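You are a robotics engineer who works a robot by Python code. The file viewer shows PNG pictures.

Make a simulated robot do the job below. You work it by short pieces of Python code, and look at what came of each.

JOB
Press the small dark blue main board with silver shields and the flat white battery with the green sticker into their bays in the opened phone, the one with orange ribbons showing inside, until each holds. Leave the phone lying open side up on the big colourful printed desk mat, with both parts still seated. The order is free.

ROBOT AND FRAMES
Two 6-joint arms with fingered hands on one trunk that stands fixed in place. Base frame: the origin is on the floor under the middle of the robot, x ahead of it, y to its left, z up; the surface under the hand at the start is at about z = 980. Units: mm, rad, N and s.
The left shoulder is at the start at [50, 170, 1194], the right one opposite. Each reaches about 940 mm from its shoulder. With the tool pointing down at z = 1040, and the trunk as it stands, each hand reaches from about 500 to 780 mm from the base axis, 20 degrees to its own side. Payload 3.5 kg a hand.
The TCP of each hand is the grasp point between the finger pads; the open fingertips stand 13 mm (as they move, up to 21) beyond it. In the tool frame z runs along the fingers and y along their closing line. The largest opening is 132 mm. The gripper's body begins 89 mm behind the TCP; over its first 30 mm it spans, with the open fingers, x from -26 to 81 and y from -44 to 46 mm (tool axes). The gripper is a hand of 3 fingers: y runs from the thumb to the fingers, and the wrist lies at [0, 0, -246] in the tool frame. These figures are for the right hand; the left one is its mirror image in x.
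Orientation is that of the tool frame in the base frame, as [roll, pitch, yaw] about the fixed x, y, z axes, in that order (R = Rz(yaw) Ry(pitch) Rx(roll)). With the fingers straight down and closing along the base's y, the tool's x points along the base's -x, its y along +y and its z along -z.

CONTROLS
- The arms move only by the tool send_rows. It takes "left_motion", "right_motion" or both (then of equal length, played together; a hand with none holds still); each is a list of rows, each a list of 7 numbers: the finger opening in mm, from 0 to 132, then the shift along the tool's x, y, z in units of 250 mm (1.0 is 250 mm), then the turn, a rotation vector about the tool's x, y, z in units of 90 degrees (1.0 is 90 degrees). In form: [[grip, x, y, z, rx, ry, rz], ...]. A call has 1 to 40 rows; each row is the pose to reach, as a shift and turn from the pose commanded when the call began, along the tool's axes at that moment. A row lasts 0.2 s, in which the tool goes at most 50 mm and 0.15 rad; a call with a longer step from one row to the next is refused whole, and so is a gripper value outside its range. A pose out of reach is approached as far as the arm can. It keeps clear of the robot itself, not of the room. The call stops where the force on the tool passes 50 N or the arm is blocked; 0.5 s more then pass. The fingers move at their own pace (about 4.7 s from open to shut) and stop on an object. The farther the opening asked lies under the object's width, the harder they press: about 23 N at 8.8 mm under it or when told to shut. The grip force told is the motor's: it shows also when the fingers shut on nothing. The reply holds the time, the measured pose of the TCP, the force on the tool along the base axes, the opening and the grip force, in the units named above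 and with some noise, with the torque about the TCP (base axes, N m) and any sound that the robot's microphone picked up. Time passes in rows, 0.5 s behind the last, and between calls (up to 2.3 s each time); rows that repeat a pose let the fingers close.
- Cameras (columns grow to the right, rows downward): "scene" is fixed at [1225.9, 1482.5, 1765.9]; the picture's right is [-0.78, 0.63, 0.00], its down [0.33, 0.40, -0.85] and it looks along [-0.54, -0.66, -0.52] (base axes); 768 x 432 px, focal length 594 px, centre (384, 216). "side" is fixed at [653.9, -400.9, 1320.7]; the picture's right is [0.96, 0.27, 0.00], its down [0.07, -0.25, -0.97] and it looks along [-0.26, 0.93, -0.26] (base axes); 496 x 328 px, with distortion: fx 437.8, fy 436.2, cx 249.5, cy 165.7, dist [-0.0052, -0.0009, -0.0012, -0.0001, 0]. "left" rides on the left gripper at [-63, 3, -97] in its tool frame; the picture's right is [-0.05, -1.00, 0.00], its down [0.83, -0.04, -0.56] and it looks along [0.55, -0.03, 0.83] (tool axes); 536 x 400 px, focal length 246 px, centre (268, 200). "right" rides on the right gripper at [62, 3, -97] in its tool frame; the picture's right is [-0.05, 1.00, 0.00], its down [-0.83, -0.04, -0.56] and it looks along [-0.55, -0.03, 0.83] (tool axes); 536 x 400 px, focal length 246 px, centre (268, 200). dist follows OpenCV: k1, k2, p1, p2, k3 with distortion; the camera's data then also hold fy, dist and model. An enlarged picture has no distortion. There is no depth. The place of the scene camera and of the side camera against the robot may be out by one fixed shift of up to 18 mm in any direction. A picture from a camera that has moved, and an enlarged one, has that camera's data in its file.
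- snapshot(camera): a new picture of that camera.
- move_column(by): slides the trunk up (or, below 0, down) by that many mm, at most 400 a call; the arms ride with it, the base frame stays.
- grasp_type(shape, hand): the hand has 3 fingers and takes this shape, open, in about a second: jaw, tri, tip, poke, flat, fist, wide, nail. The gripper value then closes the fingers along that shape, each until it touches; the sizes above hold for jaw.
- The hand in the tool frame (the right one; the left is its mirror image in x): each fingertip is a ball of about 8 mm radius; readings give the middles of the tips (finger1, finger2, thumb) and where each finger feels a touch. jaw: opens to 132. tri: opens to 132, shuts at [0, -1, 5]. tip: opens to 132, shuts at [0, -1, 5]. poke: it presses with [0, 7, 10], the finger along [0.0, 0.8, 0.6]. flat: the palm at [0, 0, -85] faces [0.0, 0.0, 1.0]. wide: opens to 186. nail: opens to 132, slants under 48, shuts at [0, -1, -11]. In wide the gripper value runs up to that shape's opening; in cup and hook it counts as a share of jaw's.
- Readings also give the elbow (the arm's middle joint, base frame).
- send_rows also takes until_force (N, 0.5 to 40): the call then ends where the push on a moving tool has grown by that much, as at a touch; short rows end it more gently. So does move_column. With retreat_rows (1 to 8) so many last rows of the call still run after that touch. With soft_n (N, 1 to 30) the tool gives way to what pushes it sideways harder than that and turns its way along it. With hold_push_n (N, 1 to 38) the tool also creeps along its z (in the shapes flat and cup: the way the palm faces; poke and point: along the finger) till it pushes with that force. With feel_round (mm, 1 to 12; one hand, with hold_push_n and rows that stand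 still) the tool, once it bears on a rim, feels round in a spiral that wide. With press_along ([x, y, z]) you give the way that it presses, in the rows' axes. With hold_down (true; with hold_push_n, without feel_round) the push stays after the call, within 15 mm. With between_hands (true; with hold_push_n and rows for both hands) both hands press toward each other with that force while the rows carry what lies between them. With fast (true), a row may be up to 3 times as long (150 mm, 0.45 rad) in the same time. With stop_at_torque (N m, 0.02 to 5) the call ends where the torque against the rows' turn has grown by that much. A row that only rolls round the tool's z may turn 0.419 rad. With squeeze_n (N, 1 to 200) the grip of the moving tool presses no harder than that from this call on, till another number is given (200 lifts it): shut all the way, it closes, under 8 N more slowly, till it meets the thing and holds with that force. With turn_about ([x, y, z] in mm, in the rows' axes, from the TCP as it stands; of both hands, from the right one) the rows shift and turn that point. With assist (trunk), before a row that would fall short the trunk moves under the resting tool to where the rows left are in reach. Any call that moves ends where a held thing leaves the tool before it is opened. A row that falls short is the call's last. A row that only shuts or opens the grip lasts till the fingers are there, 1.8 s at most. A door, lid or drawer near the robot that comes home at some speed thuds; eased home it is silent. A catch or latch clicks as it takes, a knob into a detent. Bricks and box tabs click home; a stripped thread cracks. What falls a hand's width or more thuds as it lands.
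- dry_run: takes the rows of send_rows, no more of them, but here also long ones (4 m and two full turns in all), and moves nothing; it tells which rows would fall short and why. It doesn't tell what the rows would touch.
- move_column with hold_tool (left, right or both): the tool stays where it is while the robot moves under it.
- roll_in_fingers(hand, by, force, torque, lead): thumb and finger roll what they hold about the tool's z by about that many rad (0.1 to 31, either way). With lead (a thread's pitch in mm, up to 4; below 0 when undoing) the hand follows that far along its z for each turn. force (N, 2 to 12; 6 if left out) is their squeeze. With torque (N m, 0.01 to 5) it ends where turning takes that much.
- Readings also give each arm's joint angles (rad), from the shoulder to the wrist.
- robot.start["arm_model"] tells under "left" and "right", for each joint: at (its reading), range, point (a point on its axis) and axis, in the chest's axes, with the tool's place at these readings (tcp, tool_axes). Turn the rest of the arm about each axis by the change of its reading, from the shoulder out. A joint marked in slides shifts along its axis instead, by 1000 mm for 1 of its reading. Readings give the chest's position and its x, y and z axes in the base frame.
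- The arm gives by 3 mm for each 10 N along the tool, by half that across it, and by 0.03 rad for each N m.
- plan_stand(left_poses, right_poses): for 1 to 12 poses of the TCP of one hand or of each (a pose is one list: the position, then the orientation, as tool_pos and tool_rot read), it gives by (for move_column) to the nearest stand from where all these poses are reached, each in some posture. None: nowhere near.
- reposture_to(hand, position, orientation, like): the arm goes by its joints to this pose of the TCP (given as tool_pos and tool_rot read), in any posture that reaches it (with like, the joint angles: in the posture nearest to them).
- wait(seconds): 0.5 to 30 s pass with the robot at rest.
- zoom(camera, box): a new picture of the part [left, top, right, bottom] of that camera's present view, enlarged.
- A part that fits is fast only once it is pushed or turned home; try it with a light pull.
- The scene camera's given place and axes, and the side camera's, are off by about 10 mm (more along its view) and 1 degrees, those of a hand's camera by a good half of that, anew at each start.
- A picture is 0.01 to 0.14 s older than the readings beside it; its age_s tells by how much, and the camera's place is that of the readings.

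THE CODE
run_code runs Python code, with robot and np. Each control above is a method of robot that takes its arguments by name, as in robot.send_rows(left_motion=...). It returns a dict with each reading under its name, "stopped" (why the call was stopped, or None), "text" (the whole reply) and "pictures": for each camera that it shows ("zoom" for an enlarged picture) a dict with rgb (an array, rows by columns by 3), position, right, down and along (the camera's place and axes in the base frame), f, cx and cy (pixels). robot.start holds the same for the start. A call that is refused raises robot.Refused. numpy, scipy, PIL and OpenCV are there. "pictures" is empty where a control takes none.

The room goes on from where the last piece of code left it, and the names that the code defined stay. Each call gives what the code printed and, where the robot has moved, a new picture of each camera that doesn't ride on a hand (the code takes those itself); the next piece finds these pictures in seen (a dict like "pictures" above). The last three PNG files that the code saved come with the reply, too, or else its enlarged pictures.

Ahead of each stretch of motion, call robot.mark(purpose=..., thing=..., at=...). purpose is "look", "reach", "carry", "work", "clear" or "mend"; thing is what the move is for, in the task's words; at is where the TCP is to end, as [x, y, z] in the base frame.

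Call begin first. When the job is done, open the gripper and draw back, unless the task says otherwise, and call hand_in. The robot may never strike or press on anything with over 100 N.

Request:
begin()

```text
The code runs in /workdir/runs/start0.
time_s: 0.0
left_tool_pos: [354.0, 484.6, 1132.6]
left_tool_rot: [3.141, 0.0, 3.14]
left_contact_force: [-0.3, -0.2, 0.1]
left_ft_torque: [0.01, -0.02, 0.0]
left_grip_width: 132.1
left_grip_force: 0.0
left_shape: jaw
left_fingertips: [[-11.6, 74.4, 4.3], [11.9, 73.6, 5.0], [0.0, -74.4, 3.8]]
left_joint angles: [0.799, 1.97, 0.0, 0.054, 0.0, -1.97, 0.771]
left_elbow: [292.5, 414.7, 1339.7]
right_tool_pos: [564.0, 57.0, 1205.9]
right_tool_rot: [-3.139, -0.001, -3.141]
right_contact_force: [-0.8, -0.7, -0.3]
right_ft_torque: [0.02, -0.03, -0.05]
right_grip_width: 131.6
right_grip_force: 0.1
right_shape: jaw
right_fingertips: [[11.7, 73.2, 4.8], [-11.9, 73.2, 5.1], [0.4, -74.8, 3.7]]
right_joint angles: [-0.414, 2.0, 0.0, 0.197, 0.0, -2.0, -1.157]
right_elbow: [478.1, 17.1, 1408.8]
trunk travel left (down, up): [-679.0, 31.0]
chest position: [0.4, -0.4, 1193.0]
chest axes: [[1.0, 0.0, 0.0001], [0.0, 1.0, -0.0006], [-0.0001, 0.0006, 1.0]]
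at 0 s; pictures: scene, side
```

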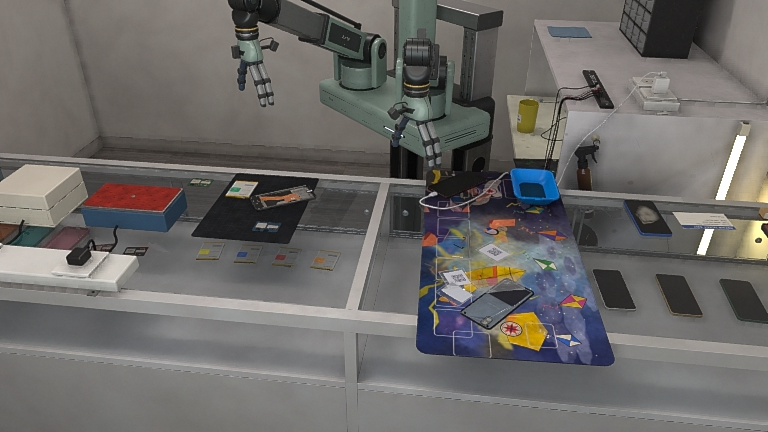

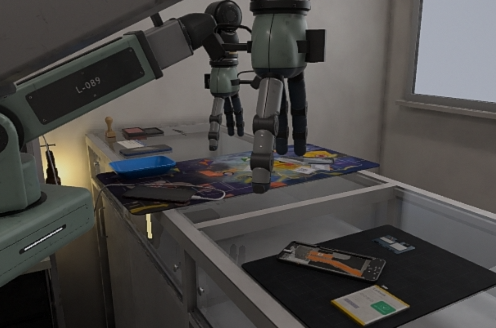

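```python
from PIL import Image
import json
print({k:v for k,v in robot.start.items() if k not in('pictures','text')})
for k,p in robot.start['pictures'].items(): print(k,{a:b for a,b in p.items() if a!='rgb'})
z1=robot.zoom(camera='scene',box=[200,160,328,250])
z2=robot.zoom(camera='side',box=[260,215,430,328])
z3=robot.zoom(camera='scene',box=[400,160,640,375])
```

```text
{'stopped': None, 'time_s': 0.0, 'left_tool_pos': [354.0, 484.6, 1132.6], 'left_tool_rot': [3.141, 0.0, 3.14], 'left_contact_force': [-0.3, -0.2, 0.1], 'left_ft_torque': [0.01, -0.02, 0.0], 'left_grip_width': 132.1, 'left_grip_force': 0.0, 'left_shape': 'jaw', 'left_fingertips': [[-11.6, 74.4, 4.3], [11.9, 73.6, 5.0], [0.0, -74.4, 3.8]], 'left_joint angles': [0.799, 1.97, 0.0, 0.054, 0.0, -1.97, 0.771], 'left_elbow': [292.5, 414.7, 1339.7], 'right_tool_pos': [564.0, 57.0, 1205.9], 'right_tool_rot': [-3.139, -0.001, -3.141], 'right_contact_force': [-0.8, -0.7, -0.3], 'right_ft_torque': [0.02, -0.03, -0.05], 'right_grip_width': 131.6, 'right_grip_force': 0.1, 'right_shape': 'jaw', 'right_fingertips': [[11.7, 73.2, 4.8], [-11.9, 73.2, 5.1], [0.4, -74.8, 3.7]], 'right_joint angles': [-0.414, 2.0, 0.0, 0.197, 0.0, -2.0, -1.157], 'right_elbow': [478.1, 17.1, 1408.8], 'trunk travel left (down, up)': [-679.0, 31.0], 'chest position': [0.4, -0.4, 1193.0], 'chest axes': [[1.0, 0.0, 0.0001], [0.0, 1.0, -0.0006], [-0.0001, 0.0006, 1.0]], 'arm_model': {'left': {'at': [0.79936, 1.97117, 0.00017, 0.05463, -0.00017, -1.97117, 0.77126], 'range': [[-1.8675, 1.8675], [0.66323, 2.40855], [0.0, 0.0], [0.0, 0.27925], [-2.86234, 2.86234], [-2.00713, 2.00713], [-3.00197, 3.00197]], 'point': [[50.1, 169.3, -129.2], [50.1, 169.3, 0.8], [242.7, 367.2, 117.9], [290.6, 416.5, 147.0], [290.6, 416.5, 147.0], [354.8, 482.5, 186.0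], [354.8, 482.6, 121.0]], 'axis': [[0.0001, -0.0006, 1.0], [0.717, -0.6971, -0.0005], [0.0, 0.0, 0.0], [0.642, 0.66, 0.3902], [-0.642, -0.66, -0.3902], [0.717, -0.6971, -0.0006], [0.0001, -0.0007, 1.0]], 'slides': [False, False, False, True, False, False, False], 'tcp': [354.8, 482.7, -60.3], 'tool_axes': [[-1.0, 0.0, 0.0001], [0.0, 1.0, 0.0007], [-0.0001, 0.0007, -1.0]]}, 'right': {'at': [-0.41434, 1.99997, 0.0, 0.1967, -0.0007, -1.9998, -1.15663], 'range': [[-1.8675, 1.8675], [0.66323, 2.40855], [0.0, 0.0], [0.0, 0.27925], [-2.86234, 2.86234], [-2.00713, 2.00713], [-3.00197, 3.00197]], 'point': [[50.1, -170.7, -129.4], [50.1, -170.7, 0.6], [299.8, -61.0, 125.5], [480.2, 18.3, 215.7], [480.2, 18.3, 215.7], [563.4, 54.8, 257.3], [563.4, 54.8, 192.3]], 'axis': [[-0.0001, 0.0006, -1.0], [0.4026, -0.9154, -0.0006], [0.0, 0.0, 0.0], [0.8324, 0.3658, 0.4162], [0.8324, 0.3658, 0.4162], [0.4023, -0.9155, 0.0001], [0.0003, 0.0001, -1.0]], 'slides': [False, False, False, True, False, False, False], 'tcp': [563.5, 54.9, 10.9], 'tool_axes': [[-1.0, 0.0001, -0.0003], [0.0001, 1.0, 0.0001], [0.0003, 0.0001, -1.0]]}}}
scene {'position': array([1225.9, 1482.5, 1765.9]), 'right': array([-0.7768,  0.6297,  0.    ]), 'down': array([ 0.3275,  0.404 , -0.8542]), 'along': array([-0.5379, -0.6635, -0.52  ]), 'f': 593.5, 'cx': 384.0, 'cy': 216.0, 'age_s': 0.041}
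right {'position': array([ 501.6,   59.8, 1301.4]), 'right': array([ 5.320e-02,  9.985e-01, -1.000e-04]), 'down': array([ 0.8305, -0.0442,  0.5553]), 'along': array([ 0.5545, -0.0296, -0.8317]), 'f': 246.2, 'cx': 268.0, 'cy': 200.0, 'age_s': 0.048}
left {'position': array([ 418. ,  486.7, 1228.8]), 'right': array([ 5.130e-02, -9.986e-01,  4.000e-04]), 'down': array([-0.8308, -0.0424,  0.555 ]), 'along': array([-0.5542, -0.0288, -0.8318]), 'f': 246.2, 'cx': 268.0, 'cy': 200.0, 'age_s': 0.044}
side {'position': array([ 653.9, -400.9, 1320.7]), 'right': array([0.9631, 0.269 , 0.    ]), 'down': array([ 0.0703, -0.2517, -0.9652]), 'along': array([-0.2596,  0.9297, -0.2614]), 'f': 437.8, 'cx': 249.5, 'cy': 165.7, 'fy': 436.2, 'dist': array([-0.0052, -0.0009, -0.0012, -0.0001,  0.    ]), 'model': 'radial', 'age_s': 0.035}
at 0 s; pictures: 002_zoom.png, 003_zoom.png, 004_zoom.png
```

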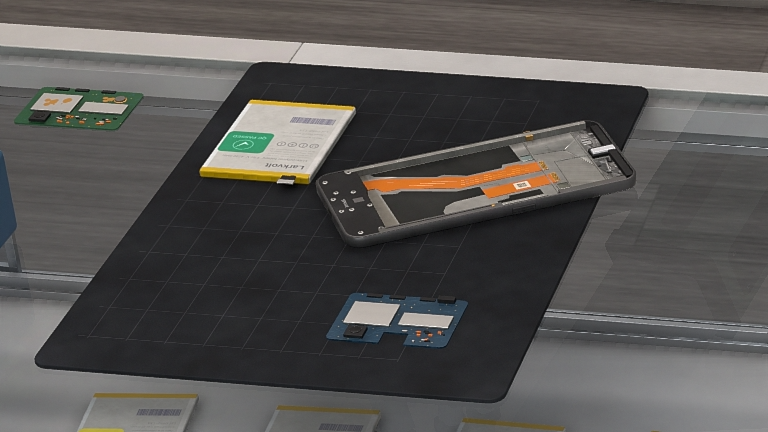

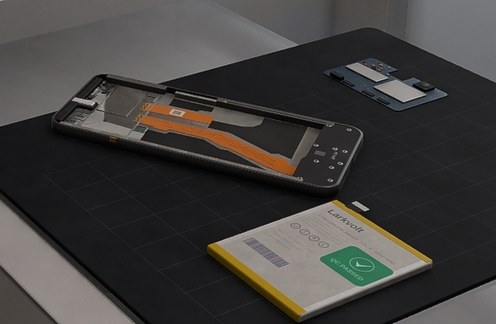

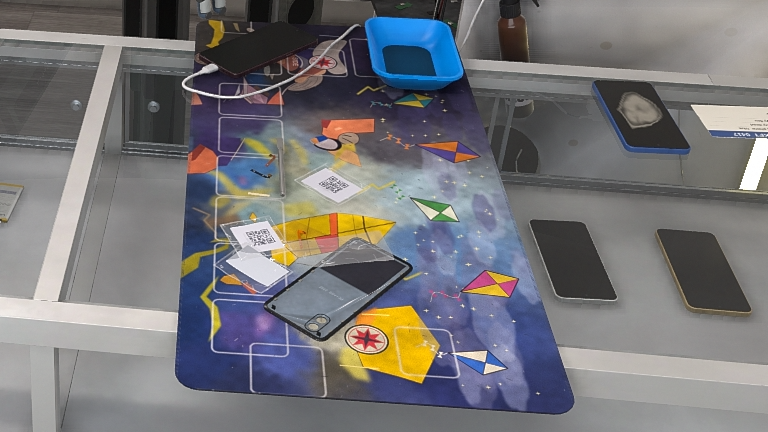

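```python
def P(r):
    p=r['pictures']; return list(p.values())[0]
def save(p,name,s=1):
    im=Image.fromarray(p['rgb'] if isinstance(p,dict) else p)
    if s!=1: im=im.resize((int(im.width*s),int(im.height*s)),Image.LANCZOS)
    im.save(name)
def ray(p,u,v):
    d=np.array(p['along'])+np.array(p['right'])*(u-p['cx'])/p['f']+np.array(p['down'])*(v-p['cy'])/p.get('fy',p['f'])
    return np.array(p['position'],float),d/np.linalg.norm(d)
def onz(p,u,v,z):
    o,d=ray(p,u,v); return o+d*(z-o[2])/d[2]
def proj(p,X):
    d=np.array(X,float)-p['position']; w=d@p['along']
    return np.array([p['cx']+p['f']*(d@p['right'])/w, p['cy']+p.get('fy',p['f'])*(d@p['down'])/w]).T
def tri(obs):
    A=np.zeros((3,3));b=np.zeros(3);rs=[]
    for p,u,v in obs:
        o,d=ray(p,u,v);M=np.eye(3)-np.outer(d,d);A+=M;b+=M@o;rs.append((o,M))
    X=np.linalg.solve(A,b)
    return X,[round(float(np.linalg.norm(M@(X-o))),1) for o,M in rs]
np.set_printoptions(precision=3,suppress=True,linewidth=150)
r0=P(robot.snapshot(camera='right')); l0=P(robot.snapshot(camera='left'))
save(r0,'r0.png',2); save(l0,'l0.png',2)
Z1,Z2,Z3=P(z1),P(z2),P(z3)
for Z in (Z1,Z2): print({a:b for a,b in Z.items() if a!='rgb'},Z['rgb'].shape)
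for n,a,b in [('bat1',(248,100),(298,318)),('bat2',(356,107),(208,246)),('bat3',(309,177),(335,201)),('bat4',(200,170),(432,262)),('board',(327,338),(447,93)),('mat',(506,402),(375,27))]:
    print(n,tri([(Z1,*a),(Z2,*b)]),onz(Z1,*a,983),onz(Z2,*b,983))
```

```text
{'position': array([1225.9, 1482.5, 1765.9]), 'right': array([-0.777,  0.63 ,  0.   ]), 'down': array([ 0.328,  0.404, -0.854]), 'along': array([-0.538, -0.663, -0.52 ]), 'f': 2848.6, 'cx': 960.0, 'cy': 268.8, 'age_s': 0.041} (432, 768, 3)
{'position': array([ 653.9, -400.9, 1320.7]), 'right': array([0.963, 0.269, 0.   ]), 'down': array([ 0.07 , -0.252, -0.965]), 'along': array([-0.26 ,  0.93 , -0.261]), 'f': 1246.4, 'cx': -24.7, 'cy': -141.1, 'age_s': 0.035} (324, 496, 3)
bat1 (array([646.631,  94.388, 991.556]), [17.0, 17.0]) [620.193  73.375 983.   ] [662.465  95.387 983.   ]
bat2 (array([603.474, 143.723, 990.975]), [17.5, 17.5]) [575.322 120.94  983.   ] [619.022 141.757 983.   ]
bat3 (array([662.432, 198.551, 991.946]), [16.7, 16.7]) [636.221 178.239 983.   ] [678.049 201.104 983.   ]
bat4 (array([705.11 , 151.347, 992.545]), [16.9, 16.9]) [679.867 132.603 983.   ] [722.217 156.596 983.   ]
board (array([729.519, 346.363, 990.116]), [14.6, 14.6]) [708.56  333.504 983.   ] [743.984 349.914 983.   ]
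mat (array([690.357, 451.999, 987.832]), [15.9, 15.9]) [668.33 440.9  983.  ] [704.551 446.006 983.   ]
at 0 s; pictures: r0.png, l0.png
```

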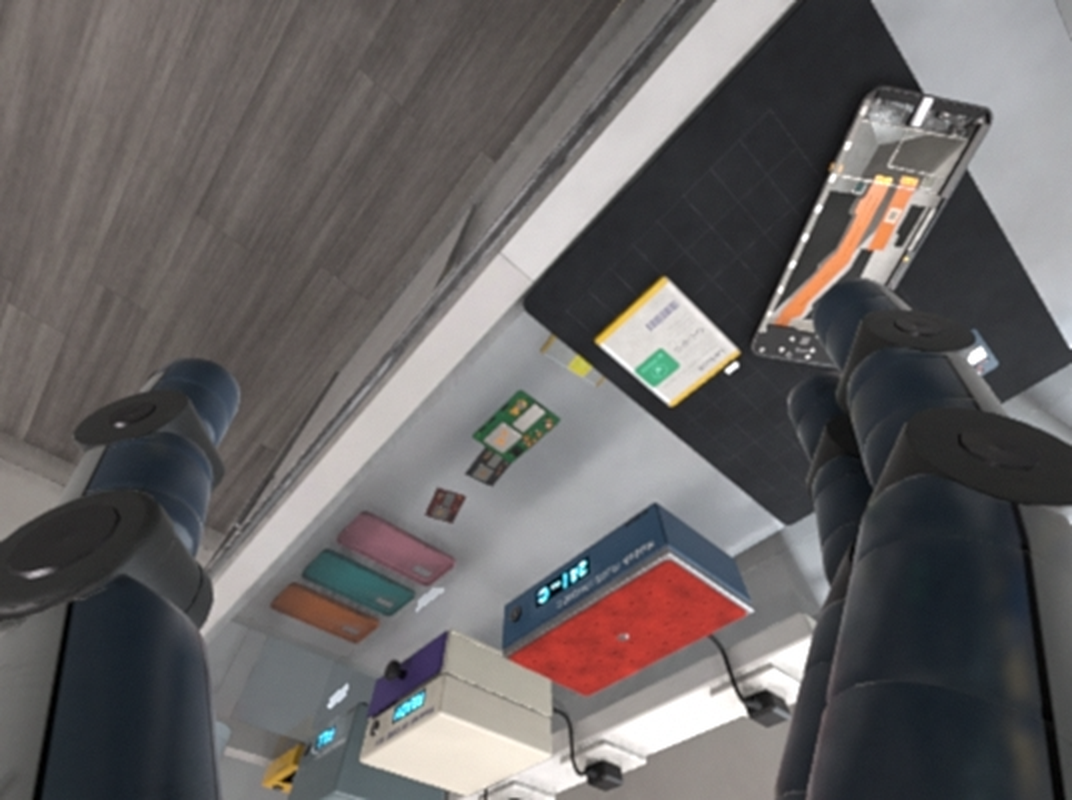

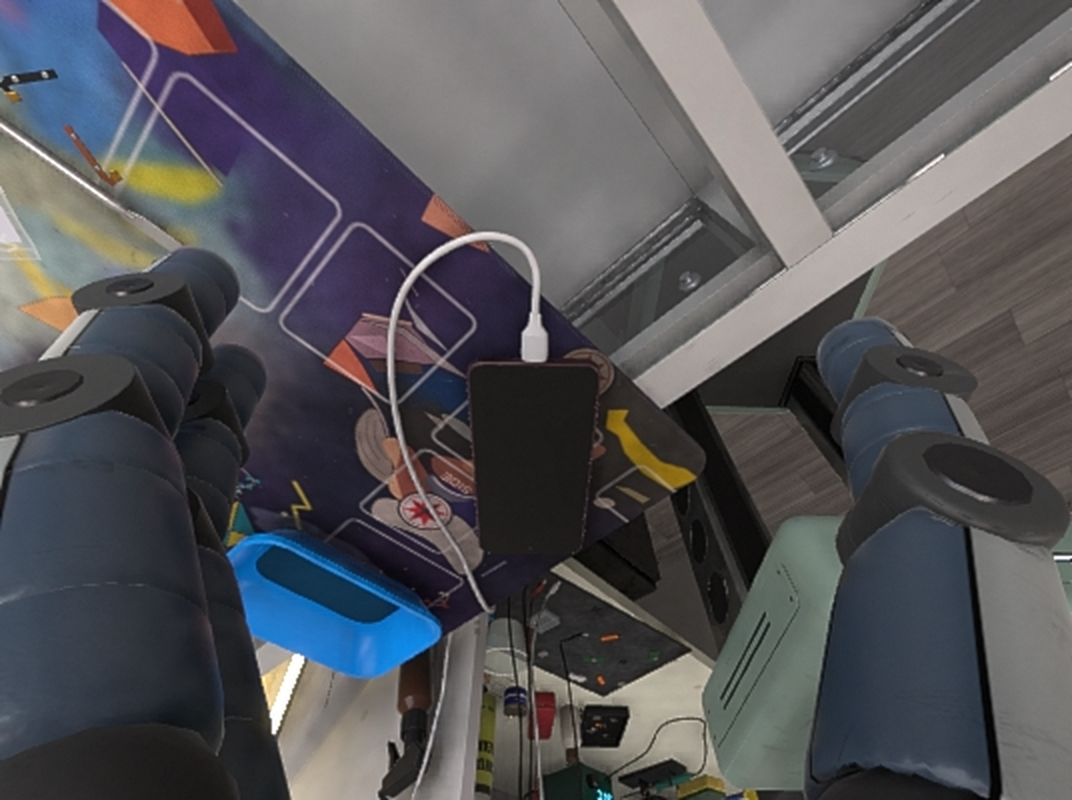

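```python
ra=P(robot.zoom(camera='right',box=[350,35,550,185]))
rb=P(robot.zoom(camera='right',box=[280,130,390,212]))
rc=P(robot.zoom(camera='right',box=[410,38,505,110]))
save(ra,'a.png',2);save(rb,'b.png',2);save(rc,'c.png',2)
for Z in (ra,rb,rc): print({a:b for a,b in Z.items() if a!='rgb'},Z['rgb'].shape)
```

```text
Traceback (most recent call last):
  File "code3", line 2, in <module>
    ra=P(robot.zoom(camera='right',box=[350,35,550,185]))
         ~~~~~~~~~~^^^^^^^^^^^^^^^^^^^^^^^^^^^^^^^^^^^^^
Refused: 550 is not a number from 0 to 536
at 0 s; pictures: none, as the robot has not moved
```

```python
ra=P(robot.zoom(camera='right',box=[335,35,535,185]))
rb=P(robot.zoom(camera='right',box=[280,130,390,212]))
rc=P(robot.zoom(camera='right',box=[410,38,505,110]))
save(ra,'a.png',2);save(rb,'b.png',2);save(rc,'c.png',2)
for Z in (ra,rb,rc): print({a:b for a,b in Z.items() if a!='rgb'},Z['rgb'].shape)
```

```text
{'position': array([ 501.6,   59.8, 1301.4]), 'right': array([ 0.053,  0.999, -0.   ]), 'down': array([ 0.831, -0.044,  0.555]), 'along': array([ 0.554, -0.03 , -0.832]), 'f': 656.6, 'cx': -177.3, 'cy': 440.0, 'age_s': 0.048} (400, 536, 3)
{'position': array([ 501.6,   59.8, 1301.4]), 'right': array([ 0.053,  0.999, -0.   ]), 'down': array([ 0.831, -0.044,  0.555]), 'along': array([ 0.554, -0.03 , -0.832]), 'f': 1199.8, 'cx': -58.5, 'cy': 341.3, 'age_s': 0.048} (400, 536, 3)
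{'position': array([ 501.6,   59.8, 1301.4]), 'right': array([ 0.053,  0.999, -0.   ]), 'down': array([ 0.831, -0.044,  0.555]), 'along': array([ 0.554, -0.03 , -0.832]), 'f': 1367.9, 'cx': -784.8, 'cy': 900.0, 'age_s': 0.048} (400, 536, 3)
at 0 s; pictures: a.png, b.png, c.png
```

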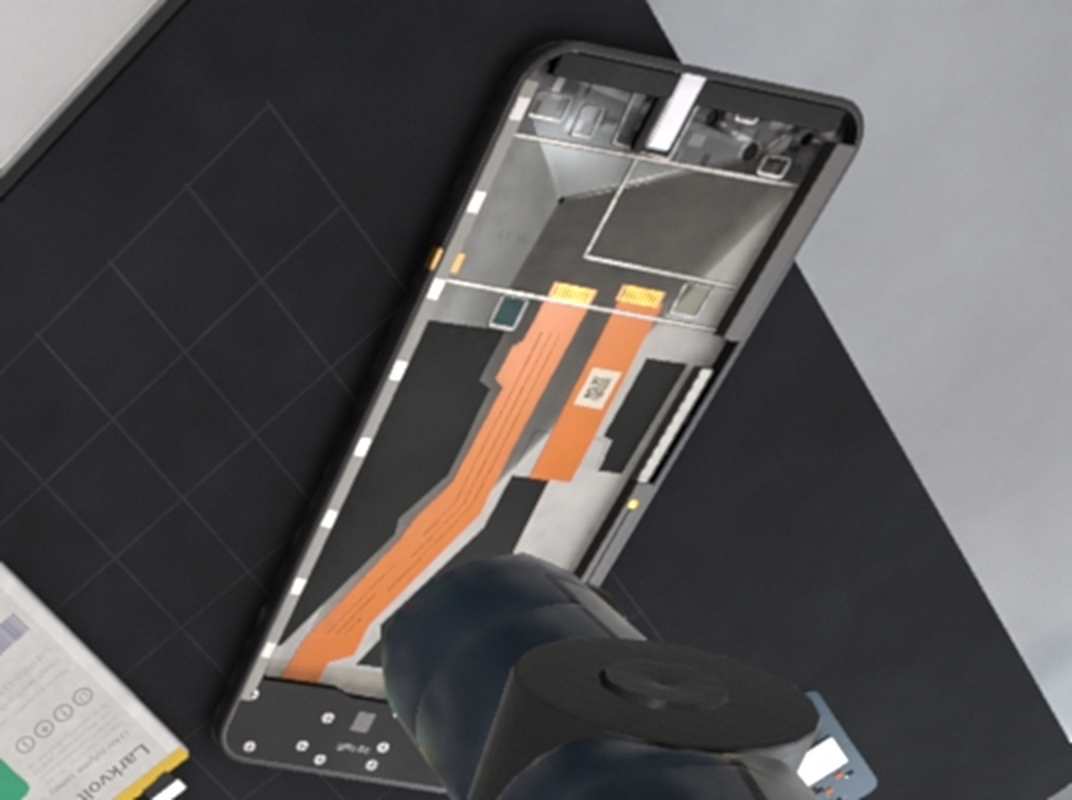

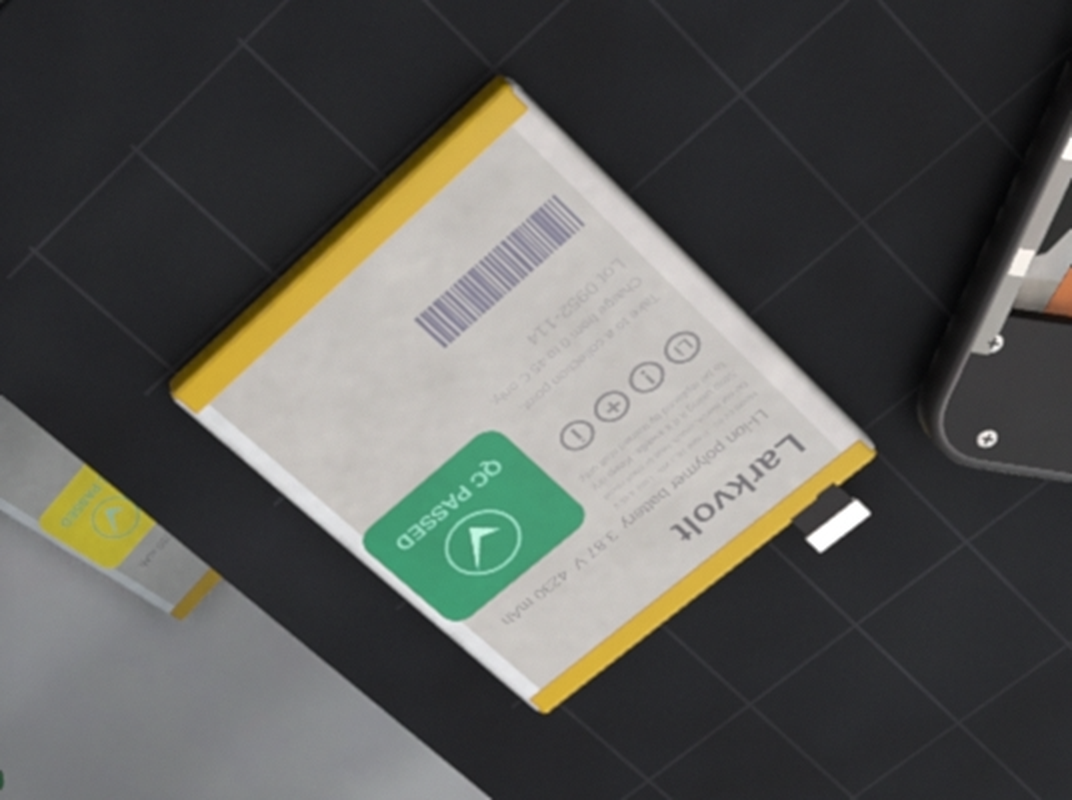

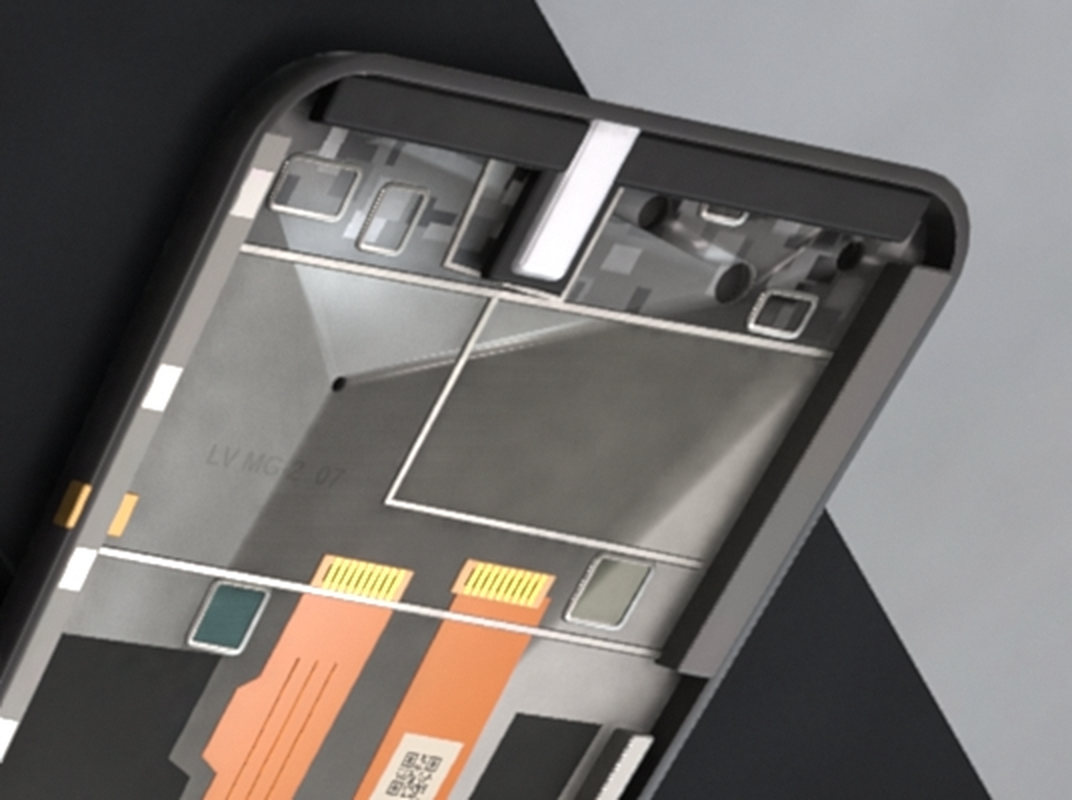

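```python
import cv2
sa=P(robot.zoom(camera='side',box=[272,232,355,287]))
sb=P(robot.zoom(camera='side',box=[315,238,398,293]))
sc=P(robot.zoom(camera='side',box=[360,222,430,268]))
save(sa,'a.png',2.5);save(sb,'b.png',2.5);save(sc,'c.png',2.5)
for Z in (sa,sb,sc): print({a:b for a,b in Z.items() if a in('f','cx','cy')},Z['rgb'].shape)
```

```text
{'f': 2564.7, 'cx': -127.4, 'cy': -390.2} (324, 496, 3)
{'f': 2560.8, 'cx': -378.9, 'cy': -425.1} (324, 496, 3)
{'f': 3058.6, 'cx': -770.0, 'cy': -395.5} (324, 496, 3)
at 0 s; pictures: a.png, b.png, c.png
```

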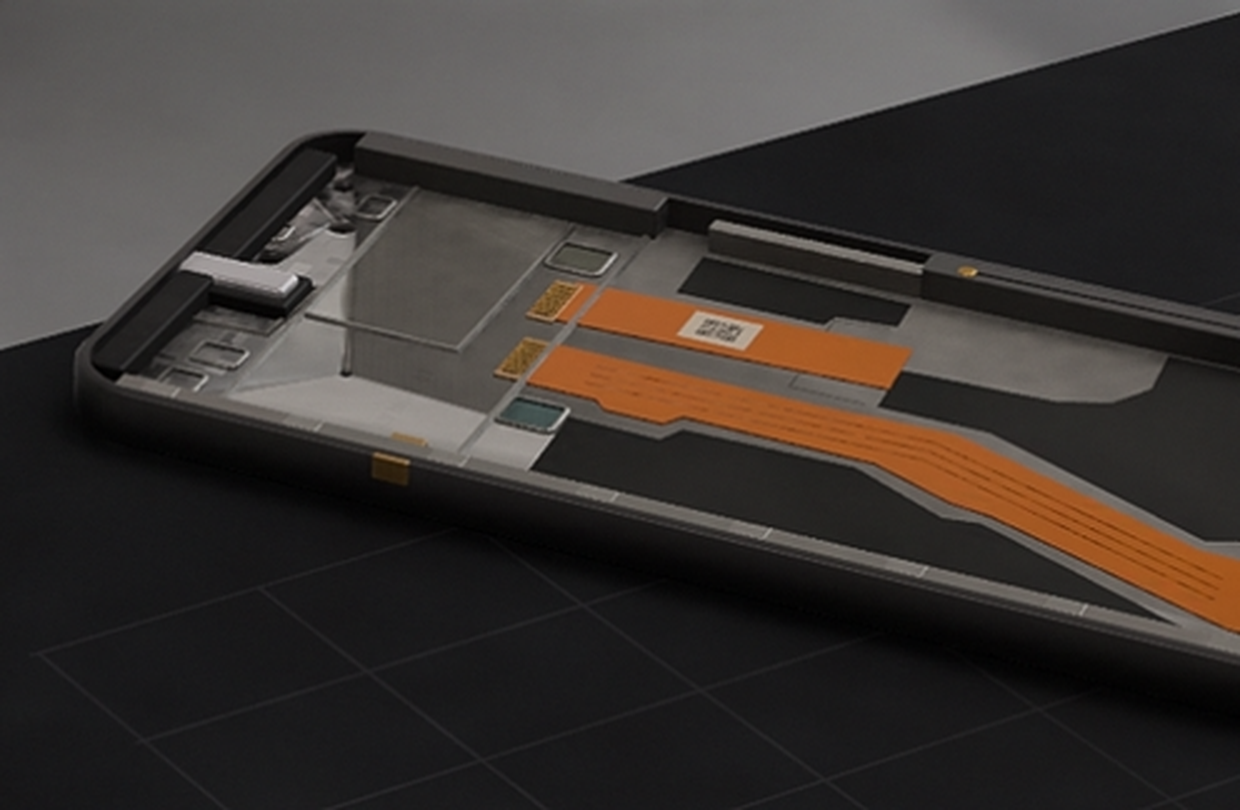

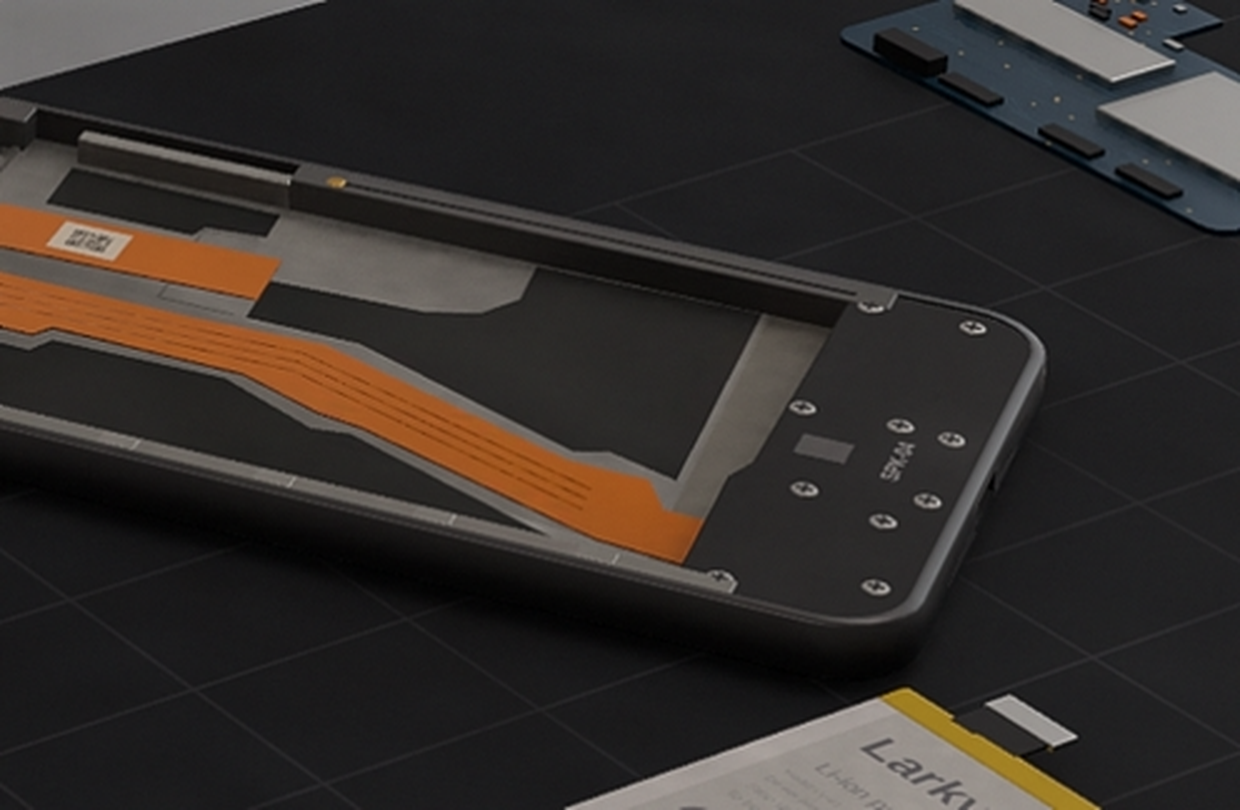

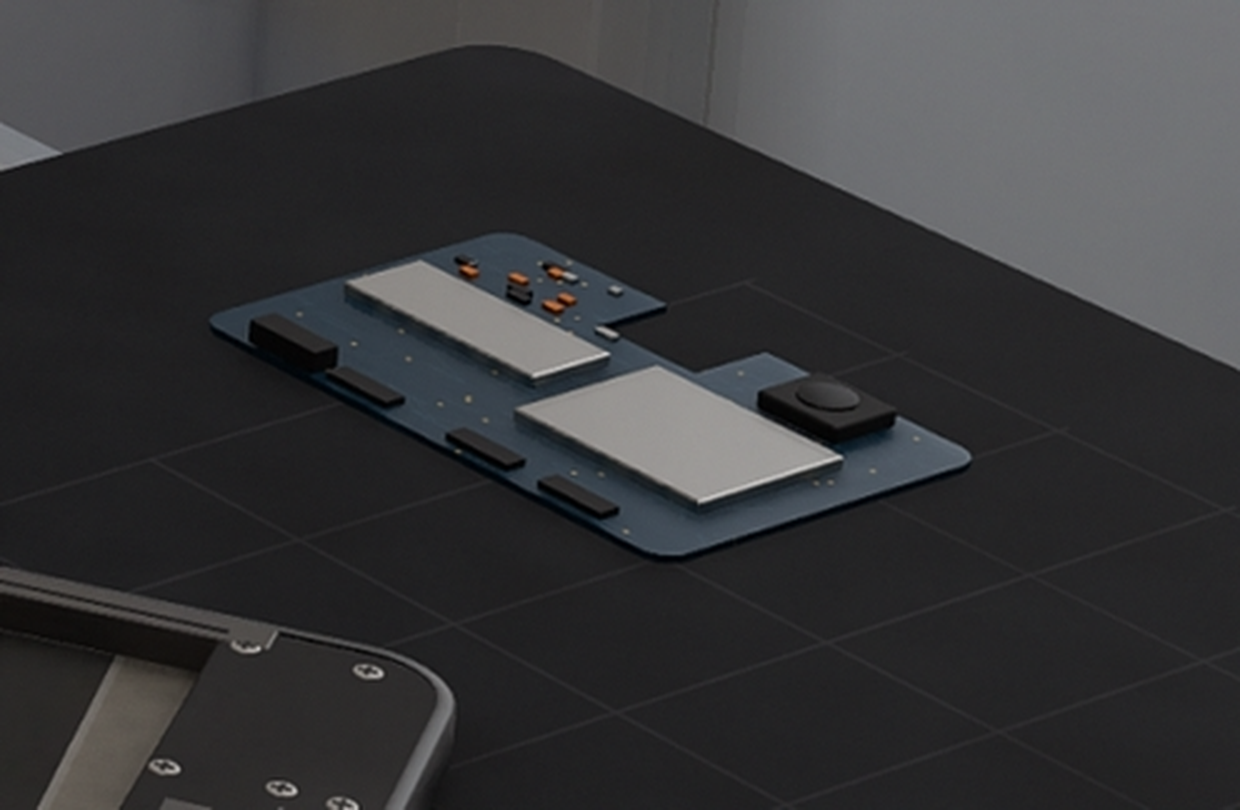

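```python
def ortho(p,c,z,w,h,s=5,ang=0,grid=10,lab=True):
    # picture right = direction ang (deg), picture up = ang+90 ; c centre
    a=np.radians(ang); ex=np.array([np.cos(a),np.sin(a),0]); ey=np.array([-np.sin(a),np.cos(a),0])
    W,H=int(w*s),int(h*s)
    U,V=np.meshgrid((np.arange(W)+.5-W/2)/s,(H/2-np.arange(H)-.5)/s)
    X=np.array([c[0],c[1],z])+U[...,None]*ex+V[...,None]*ey
    d=X-p['position']; ww=d@p['along']
    mu=p['cx']+p['f']*(d@p['right'])/ww-.5; mv=p['cy']+p.get('fy',p['f'])*(d@p['down'])/ww-.5
    im=cv2.remap(np.ascontiguousarray(p['rgb']),mu.astype(np.float32),mv.astype(np.float32),cv2.INTER_CUBIC)
    if grid:
        ov=im.copy()
        for k in range(-int(w/2/grid),int(w/2/grid)+1):
            x=int(round(W/2+k*grid*s)); cv2.line(ov,(x,0),(x,H),(0,255,255) if k else (255,0,0),1)
        for k in range(-int(h/2/grid),int(h/2/grid)+1):
            y=int(round(H/2-k*grid*s)); cv2.line(ov,(0,y),(W,y),(0,255,255) if k else (255,0,0),1)
        im=cv2.addWeighted(im,.72,ov,.28,0)
        if lab:
            for k in range(-int(w/2/grid),int(w/2/grid)+1):
                cv2.putText(im,str(k*grid),(int(W/2+k*grid*s)+1,11),0,.38,(255,255,0),1)
            for k in range(-int(h/2/grid),int(h/2/grid)+1):
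                cv2.putText(im,str(k*grid),(0,int(H/2-k*grid*s)-2),0,.38,(255,255,0),1)
    return im
def gam(im,g=.7): return (255*(im/255.)**g).astype(np.uint8)
rall=P(robot.zoom(camera='right',box=[255,0,535,265]))
save(gam(ortho(rall,(640,230),982,280,360,3,grid=20)),'a.png')
save(gam(ortho(Z1,(640,230),982,280,360,3,grid=20)),'b.png')
save(gam(ortho(Z2,(640,230),982,280,360,3,grid=20)),'c.png')
```

```text
at 0 s; pictures: a.png, b.png, c.png
```

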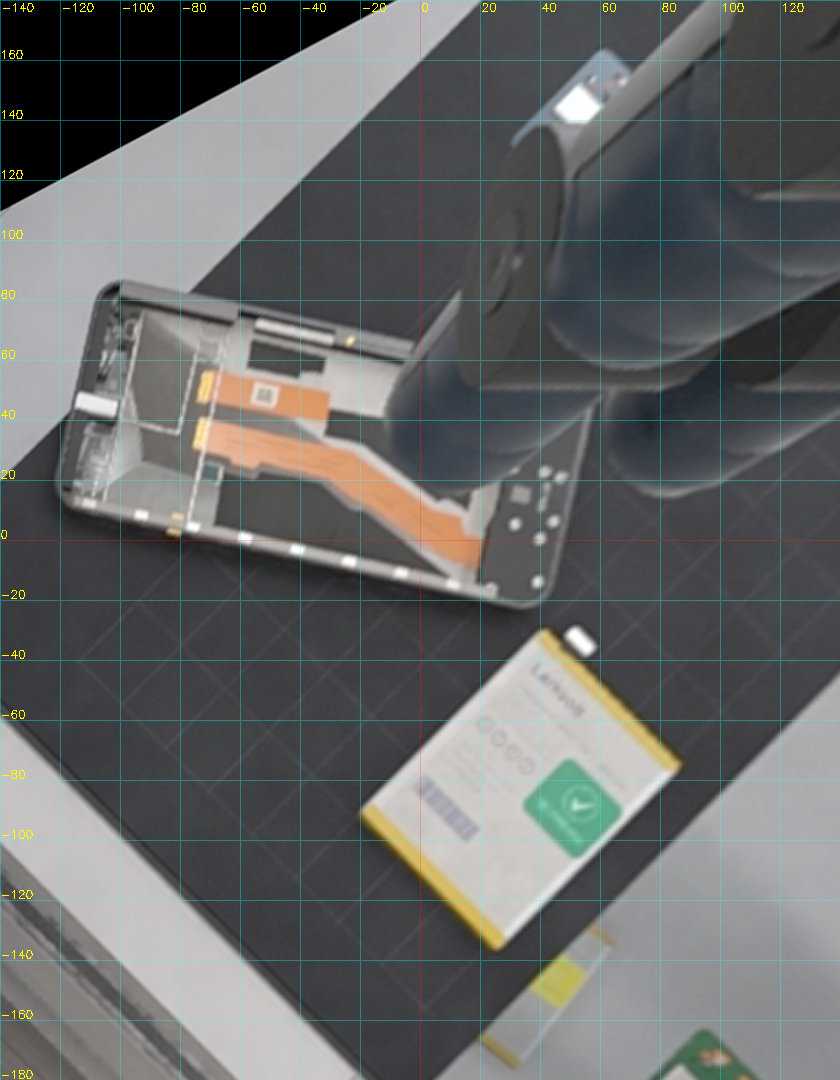

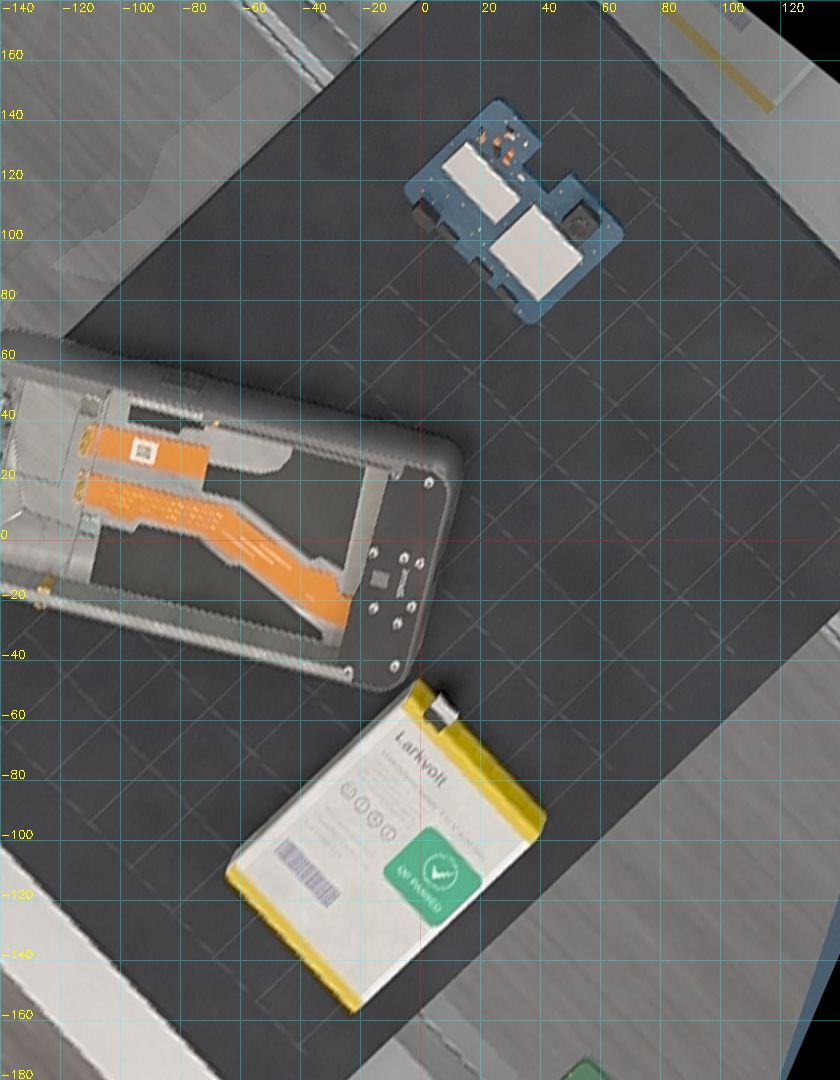

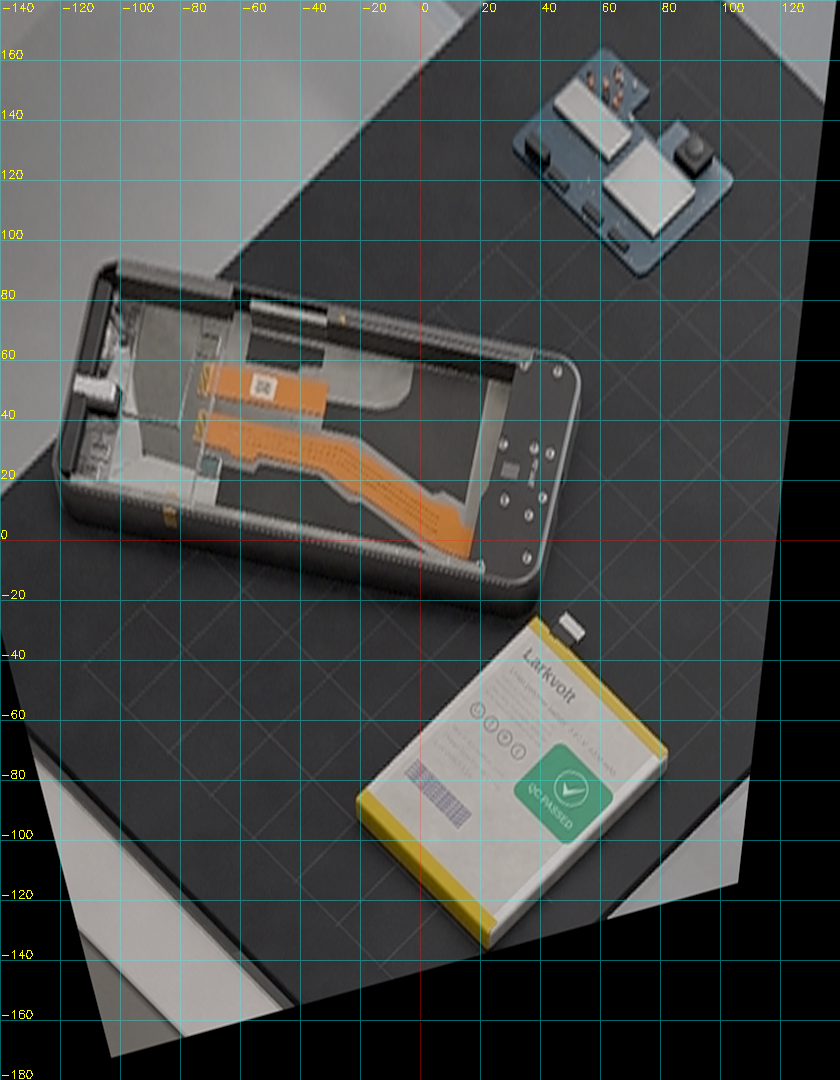

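```python
ca=P(robot.zoom(camera='scene',box=[240,170,368,242]))
print({a:b for a,b in ca.items() if a in('f','cx','cy')})
cb=P(robot.zoom(camera='scene',box=[246,178,320,218]))
print({a:b for a,b in cb.items() if a in('f','cx','cy')})
save(gam(cb['rgb']),'a.png',2)
save(gam(ortho(ra,(605,259),988,190,100,7,ang=-12)),'b.png')
sd=P(robot.zoom(camera='side',box=[272,225,392,304]))
save(gam(ortho(sd,(605,255),988,190,100,7,ang=-12)),'c.png')
```

```text
{'f': 3560.7, 'cx': 864.0, 'cy': 276.0}
{'f': 6159.1, 'cx': 1432.2, 'cy': 402.8}
at 0 s; pictures: a.png, b.png, c.png
```

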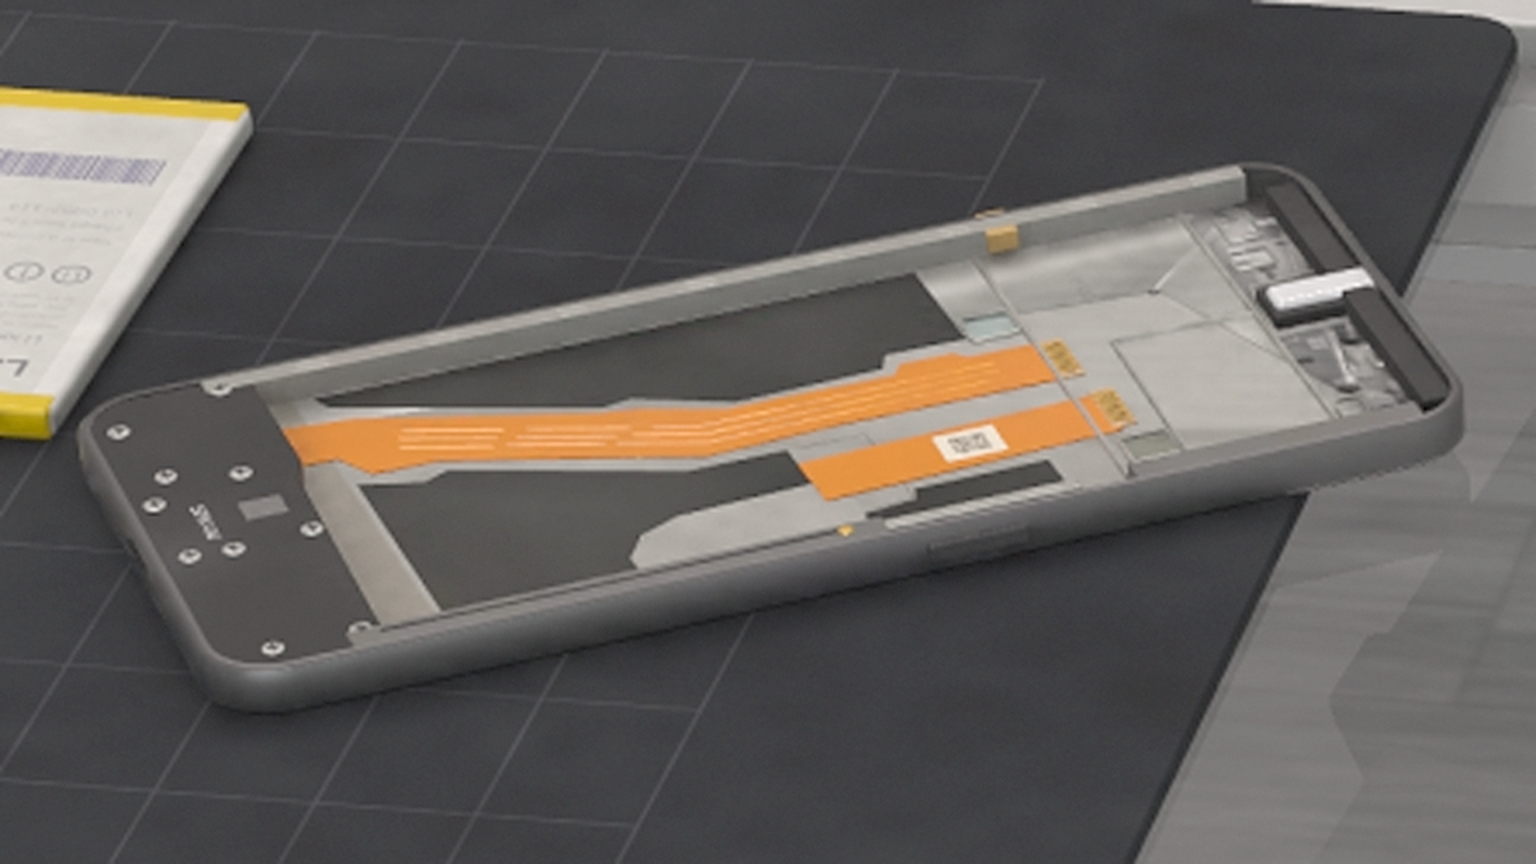

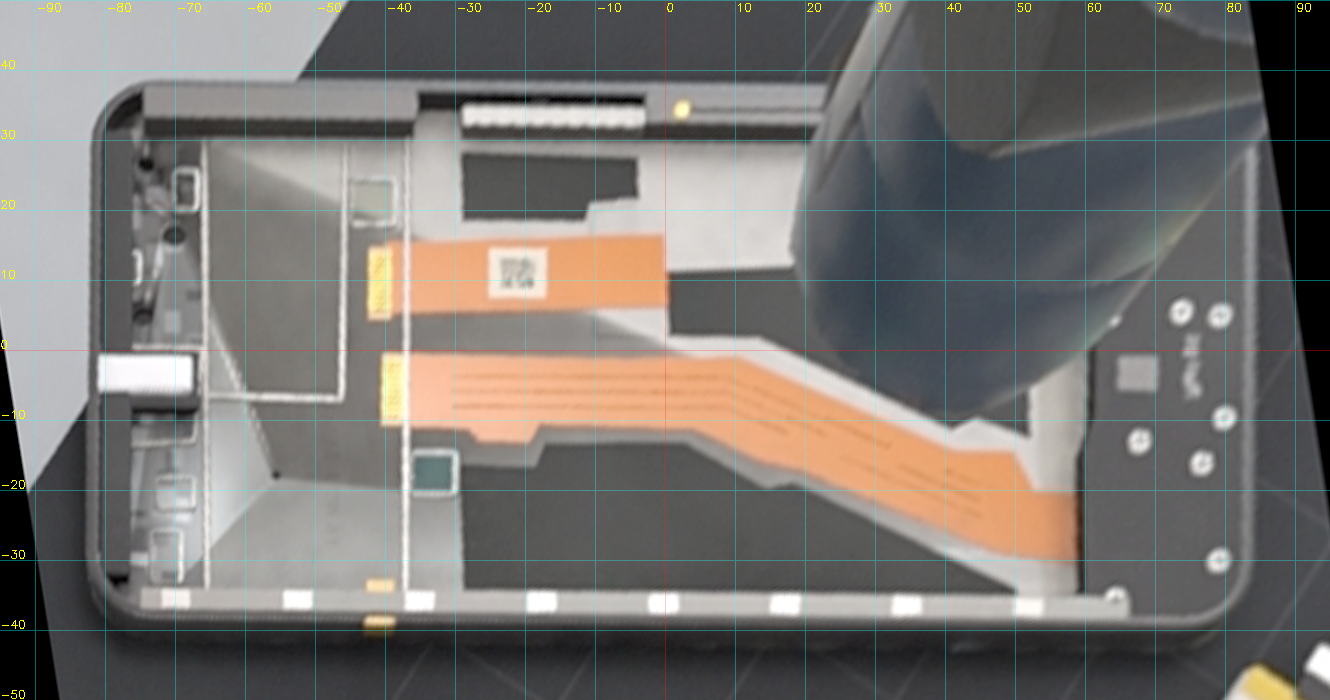

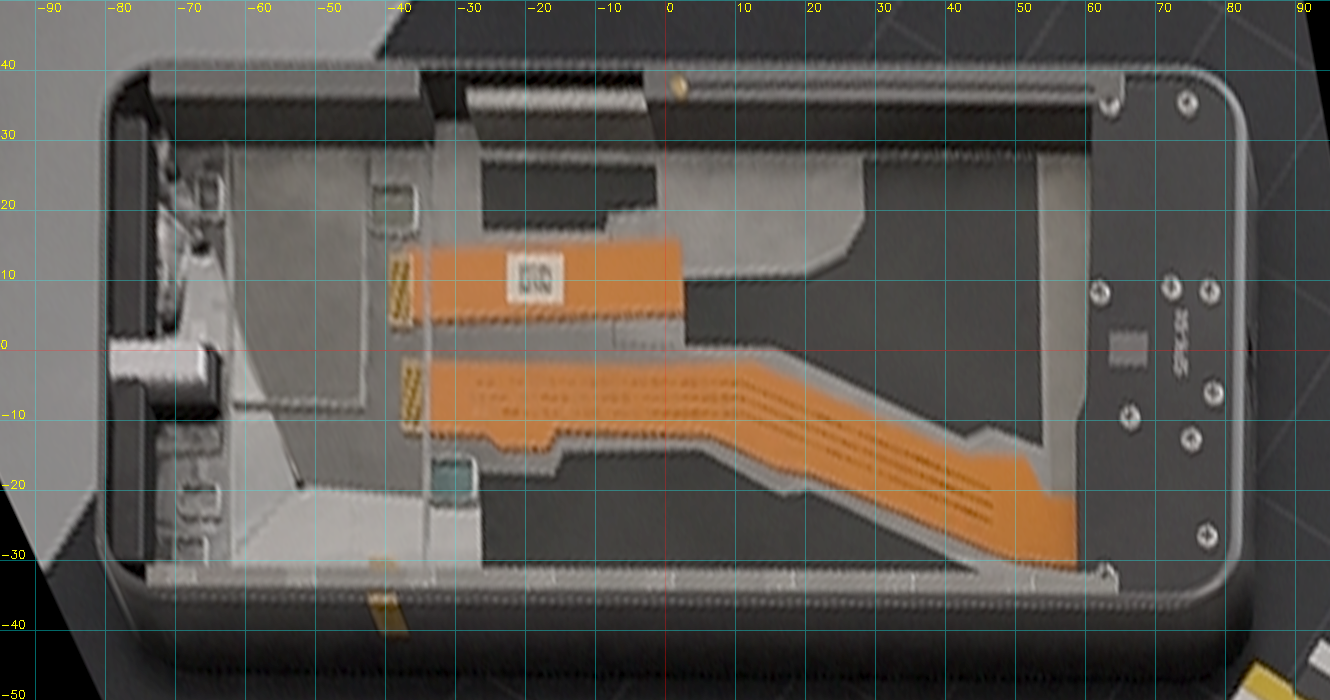

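```python
def zavg(cam,box,n=3):
    ps=[P(robot.zoom(camera=cam,box=[int(round(b)) for b in box])) for _ in range(n)]
    p=dict(ps[0]); p['rgb']=np.mean([q['rgb'] for q in ps],0).astype(np.uint8)
    for k in('position','right','down','along'): p[k]=np.mean([q[k] for q in ps],0)
    return p
s=robot.snapshot(camera='left'); print(s.keys(), s['text'])
for i in range(3):
    s=P(robot.snapshot(camera='left')); print(s['position'],s['along'])
cc=zavg('scene',[245,215,293,242])
save(gam(ortho(sc,(708,356),983,90,70,10,ang=-46,grid=5)),'a.png')
save(gam(ortho(cc,(671,340),983,90,70,10,ang=-47,grid=5)),'b.png')
save(gam(ortho(rb,(672,146),986,90,110,8,ang=-45,grid=5)),'c.png')
```

```text
dict_keys(['stopped', 'text', 'taken', 'pictures']) taken
[ 418.   486.7 1228.8] [-0.554 -0.029 -0.832]
[ 418.   486.7 1228.8] [-0.554 -0.029 -0.832]
[ 418.   486.7 1228.8] [-0.554 -0.029 -0.832]
at 0 s; pictures: a.png, b.png, c.png
```

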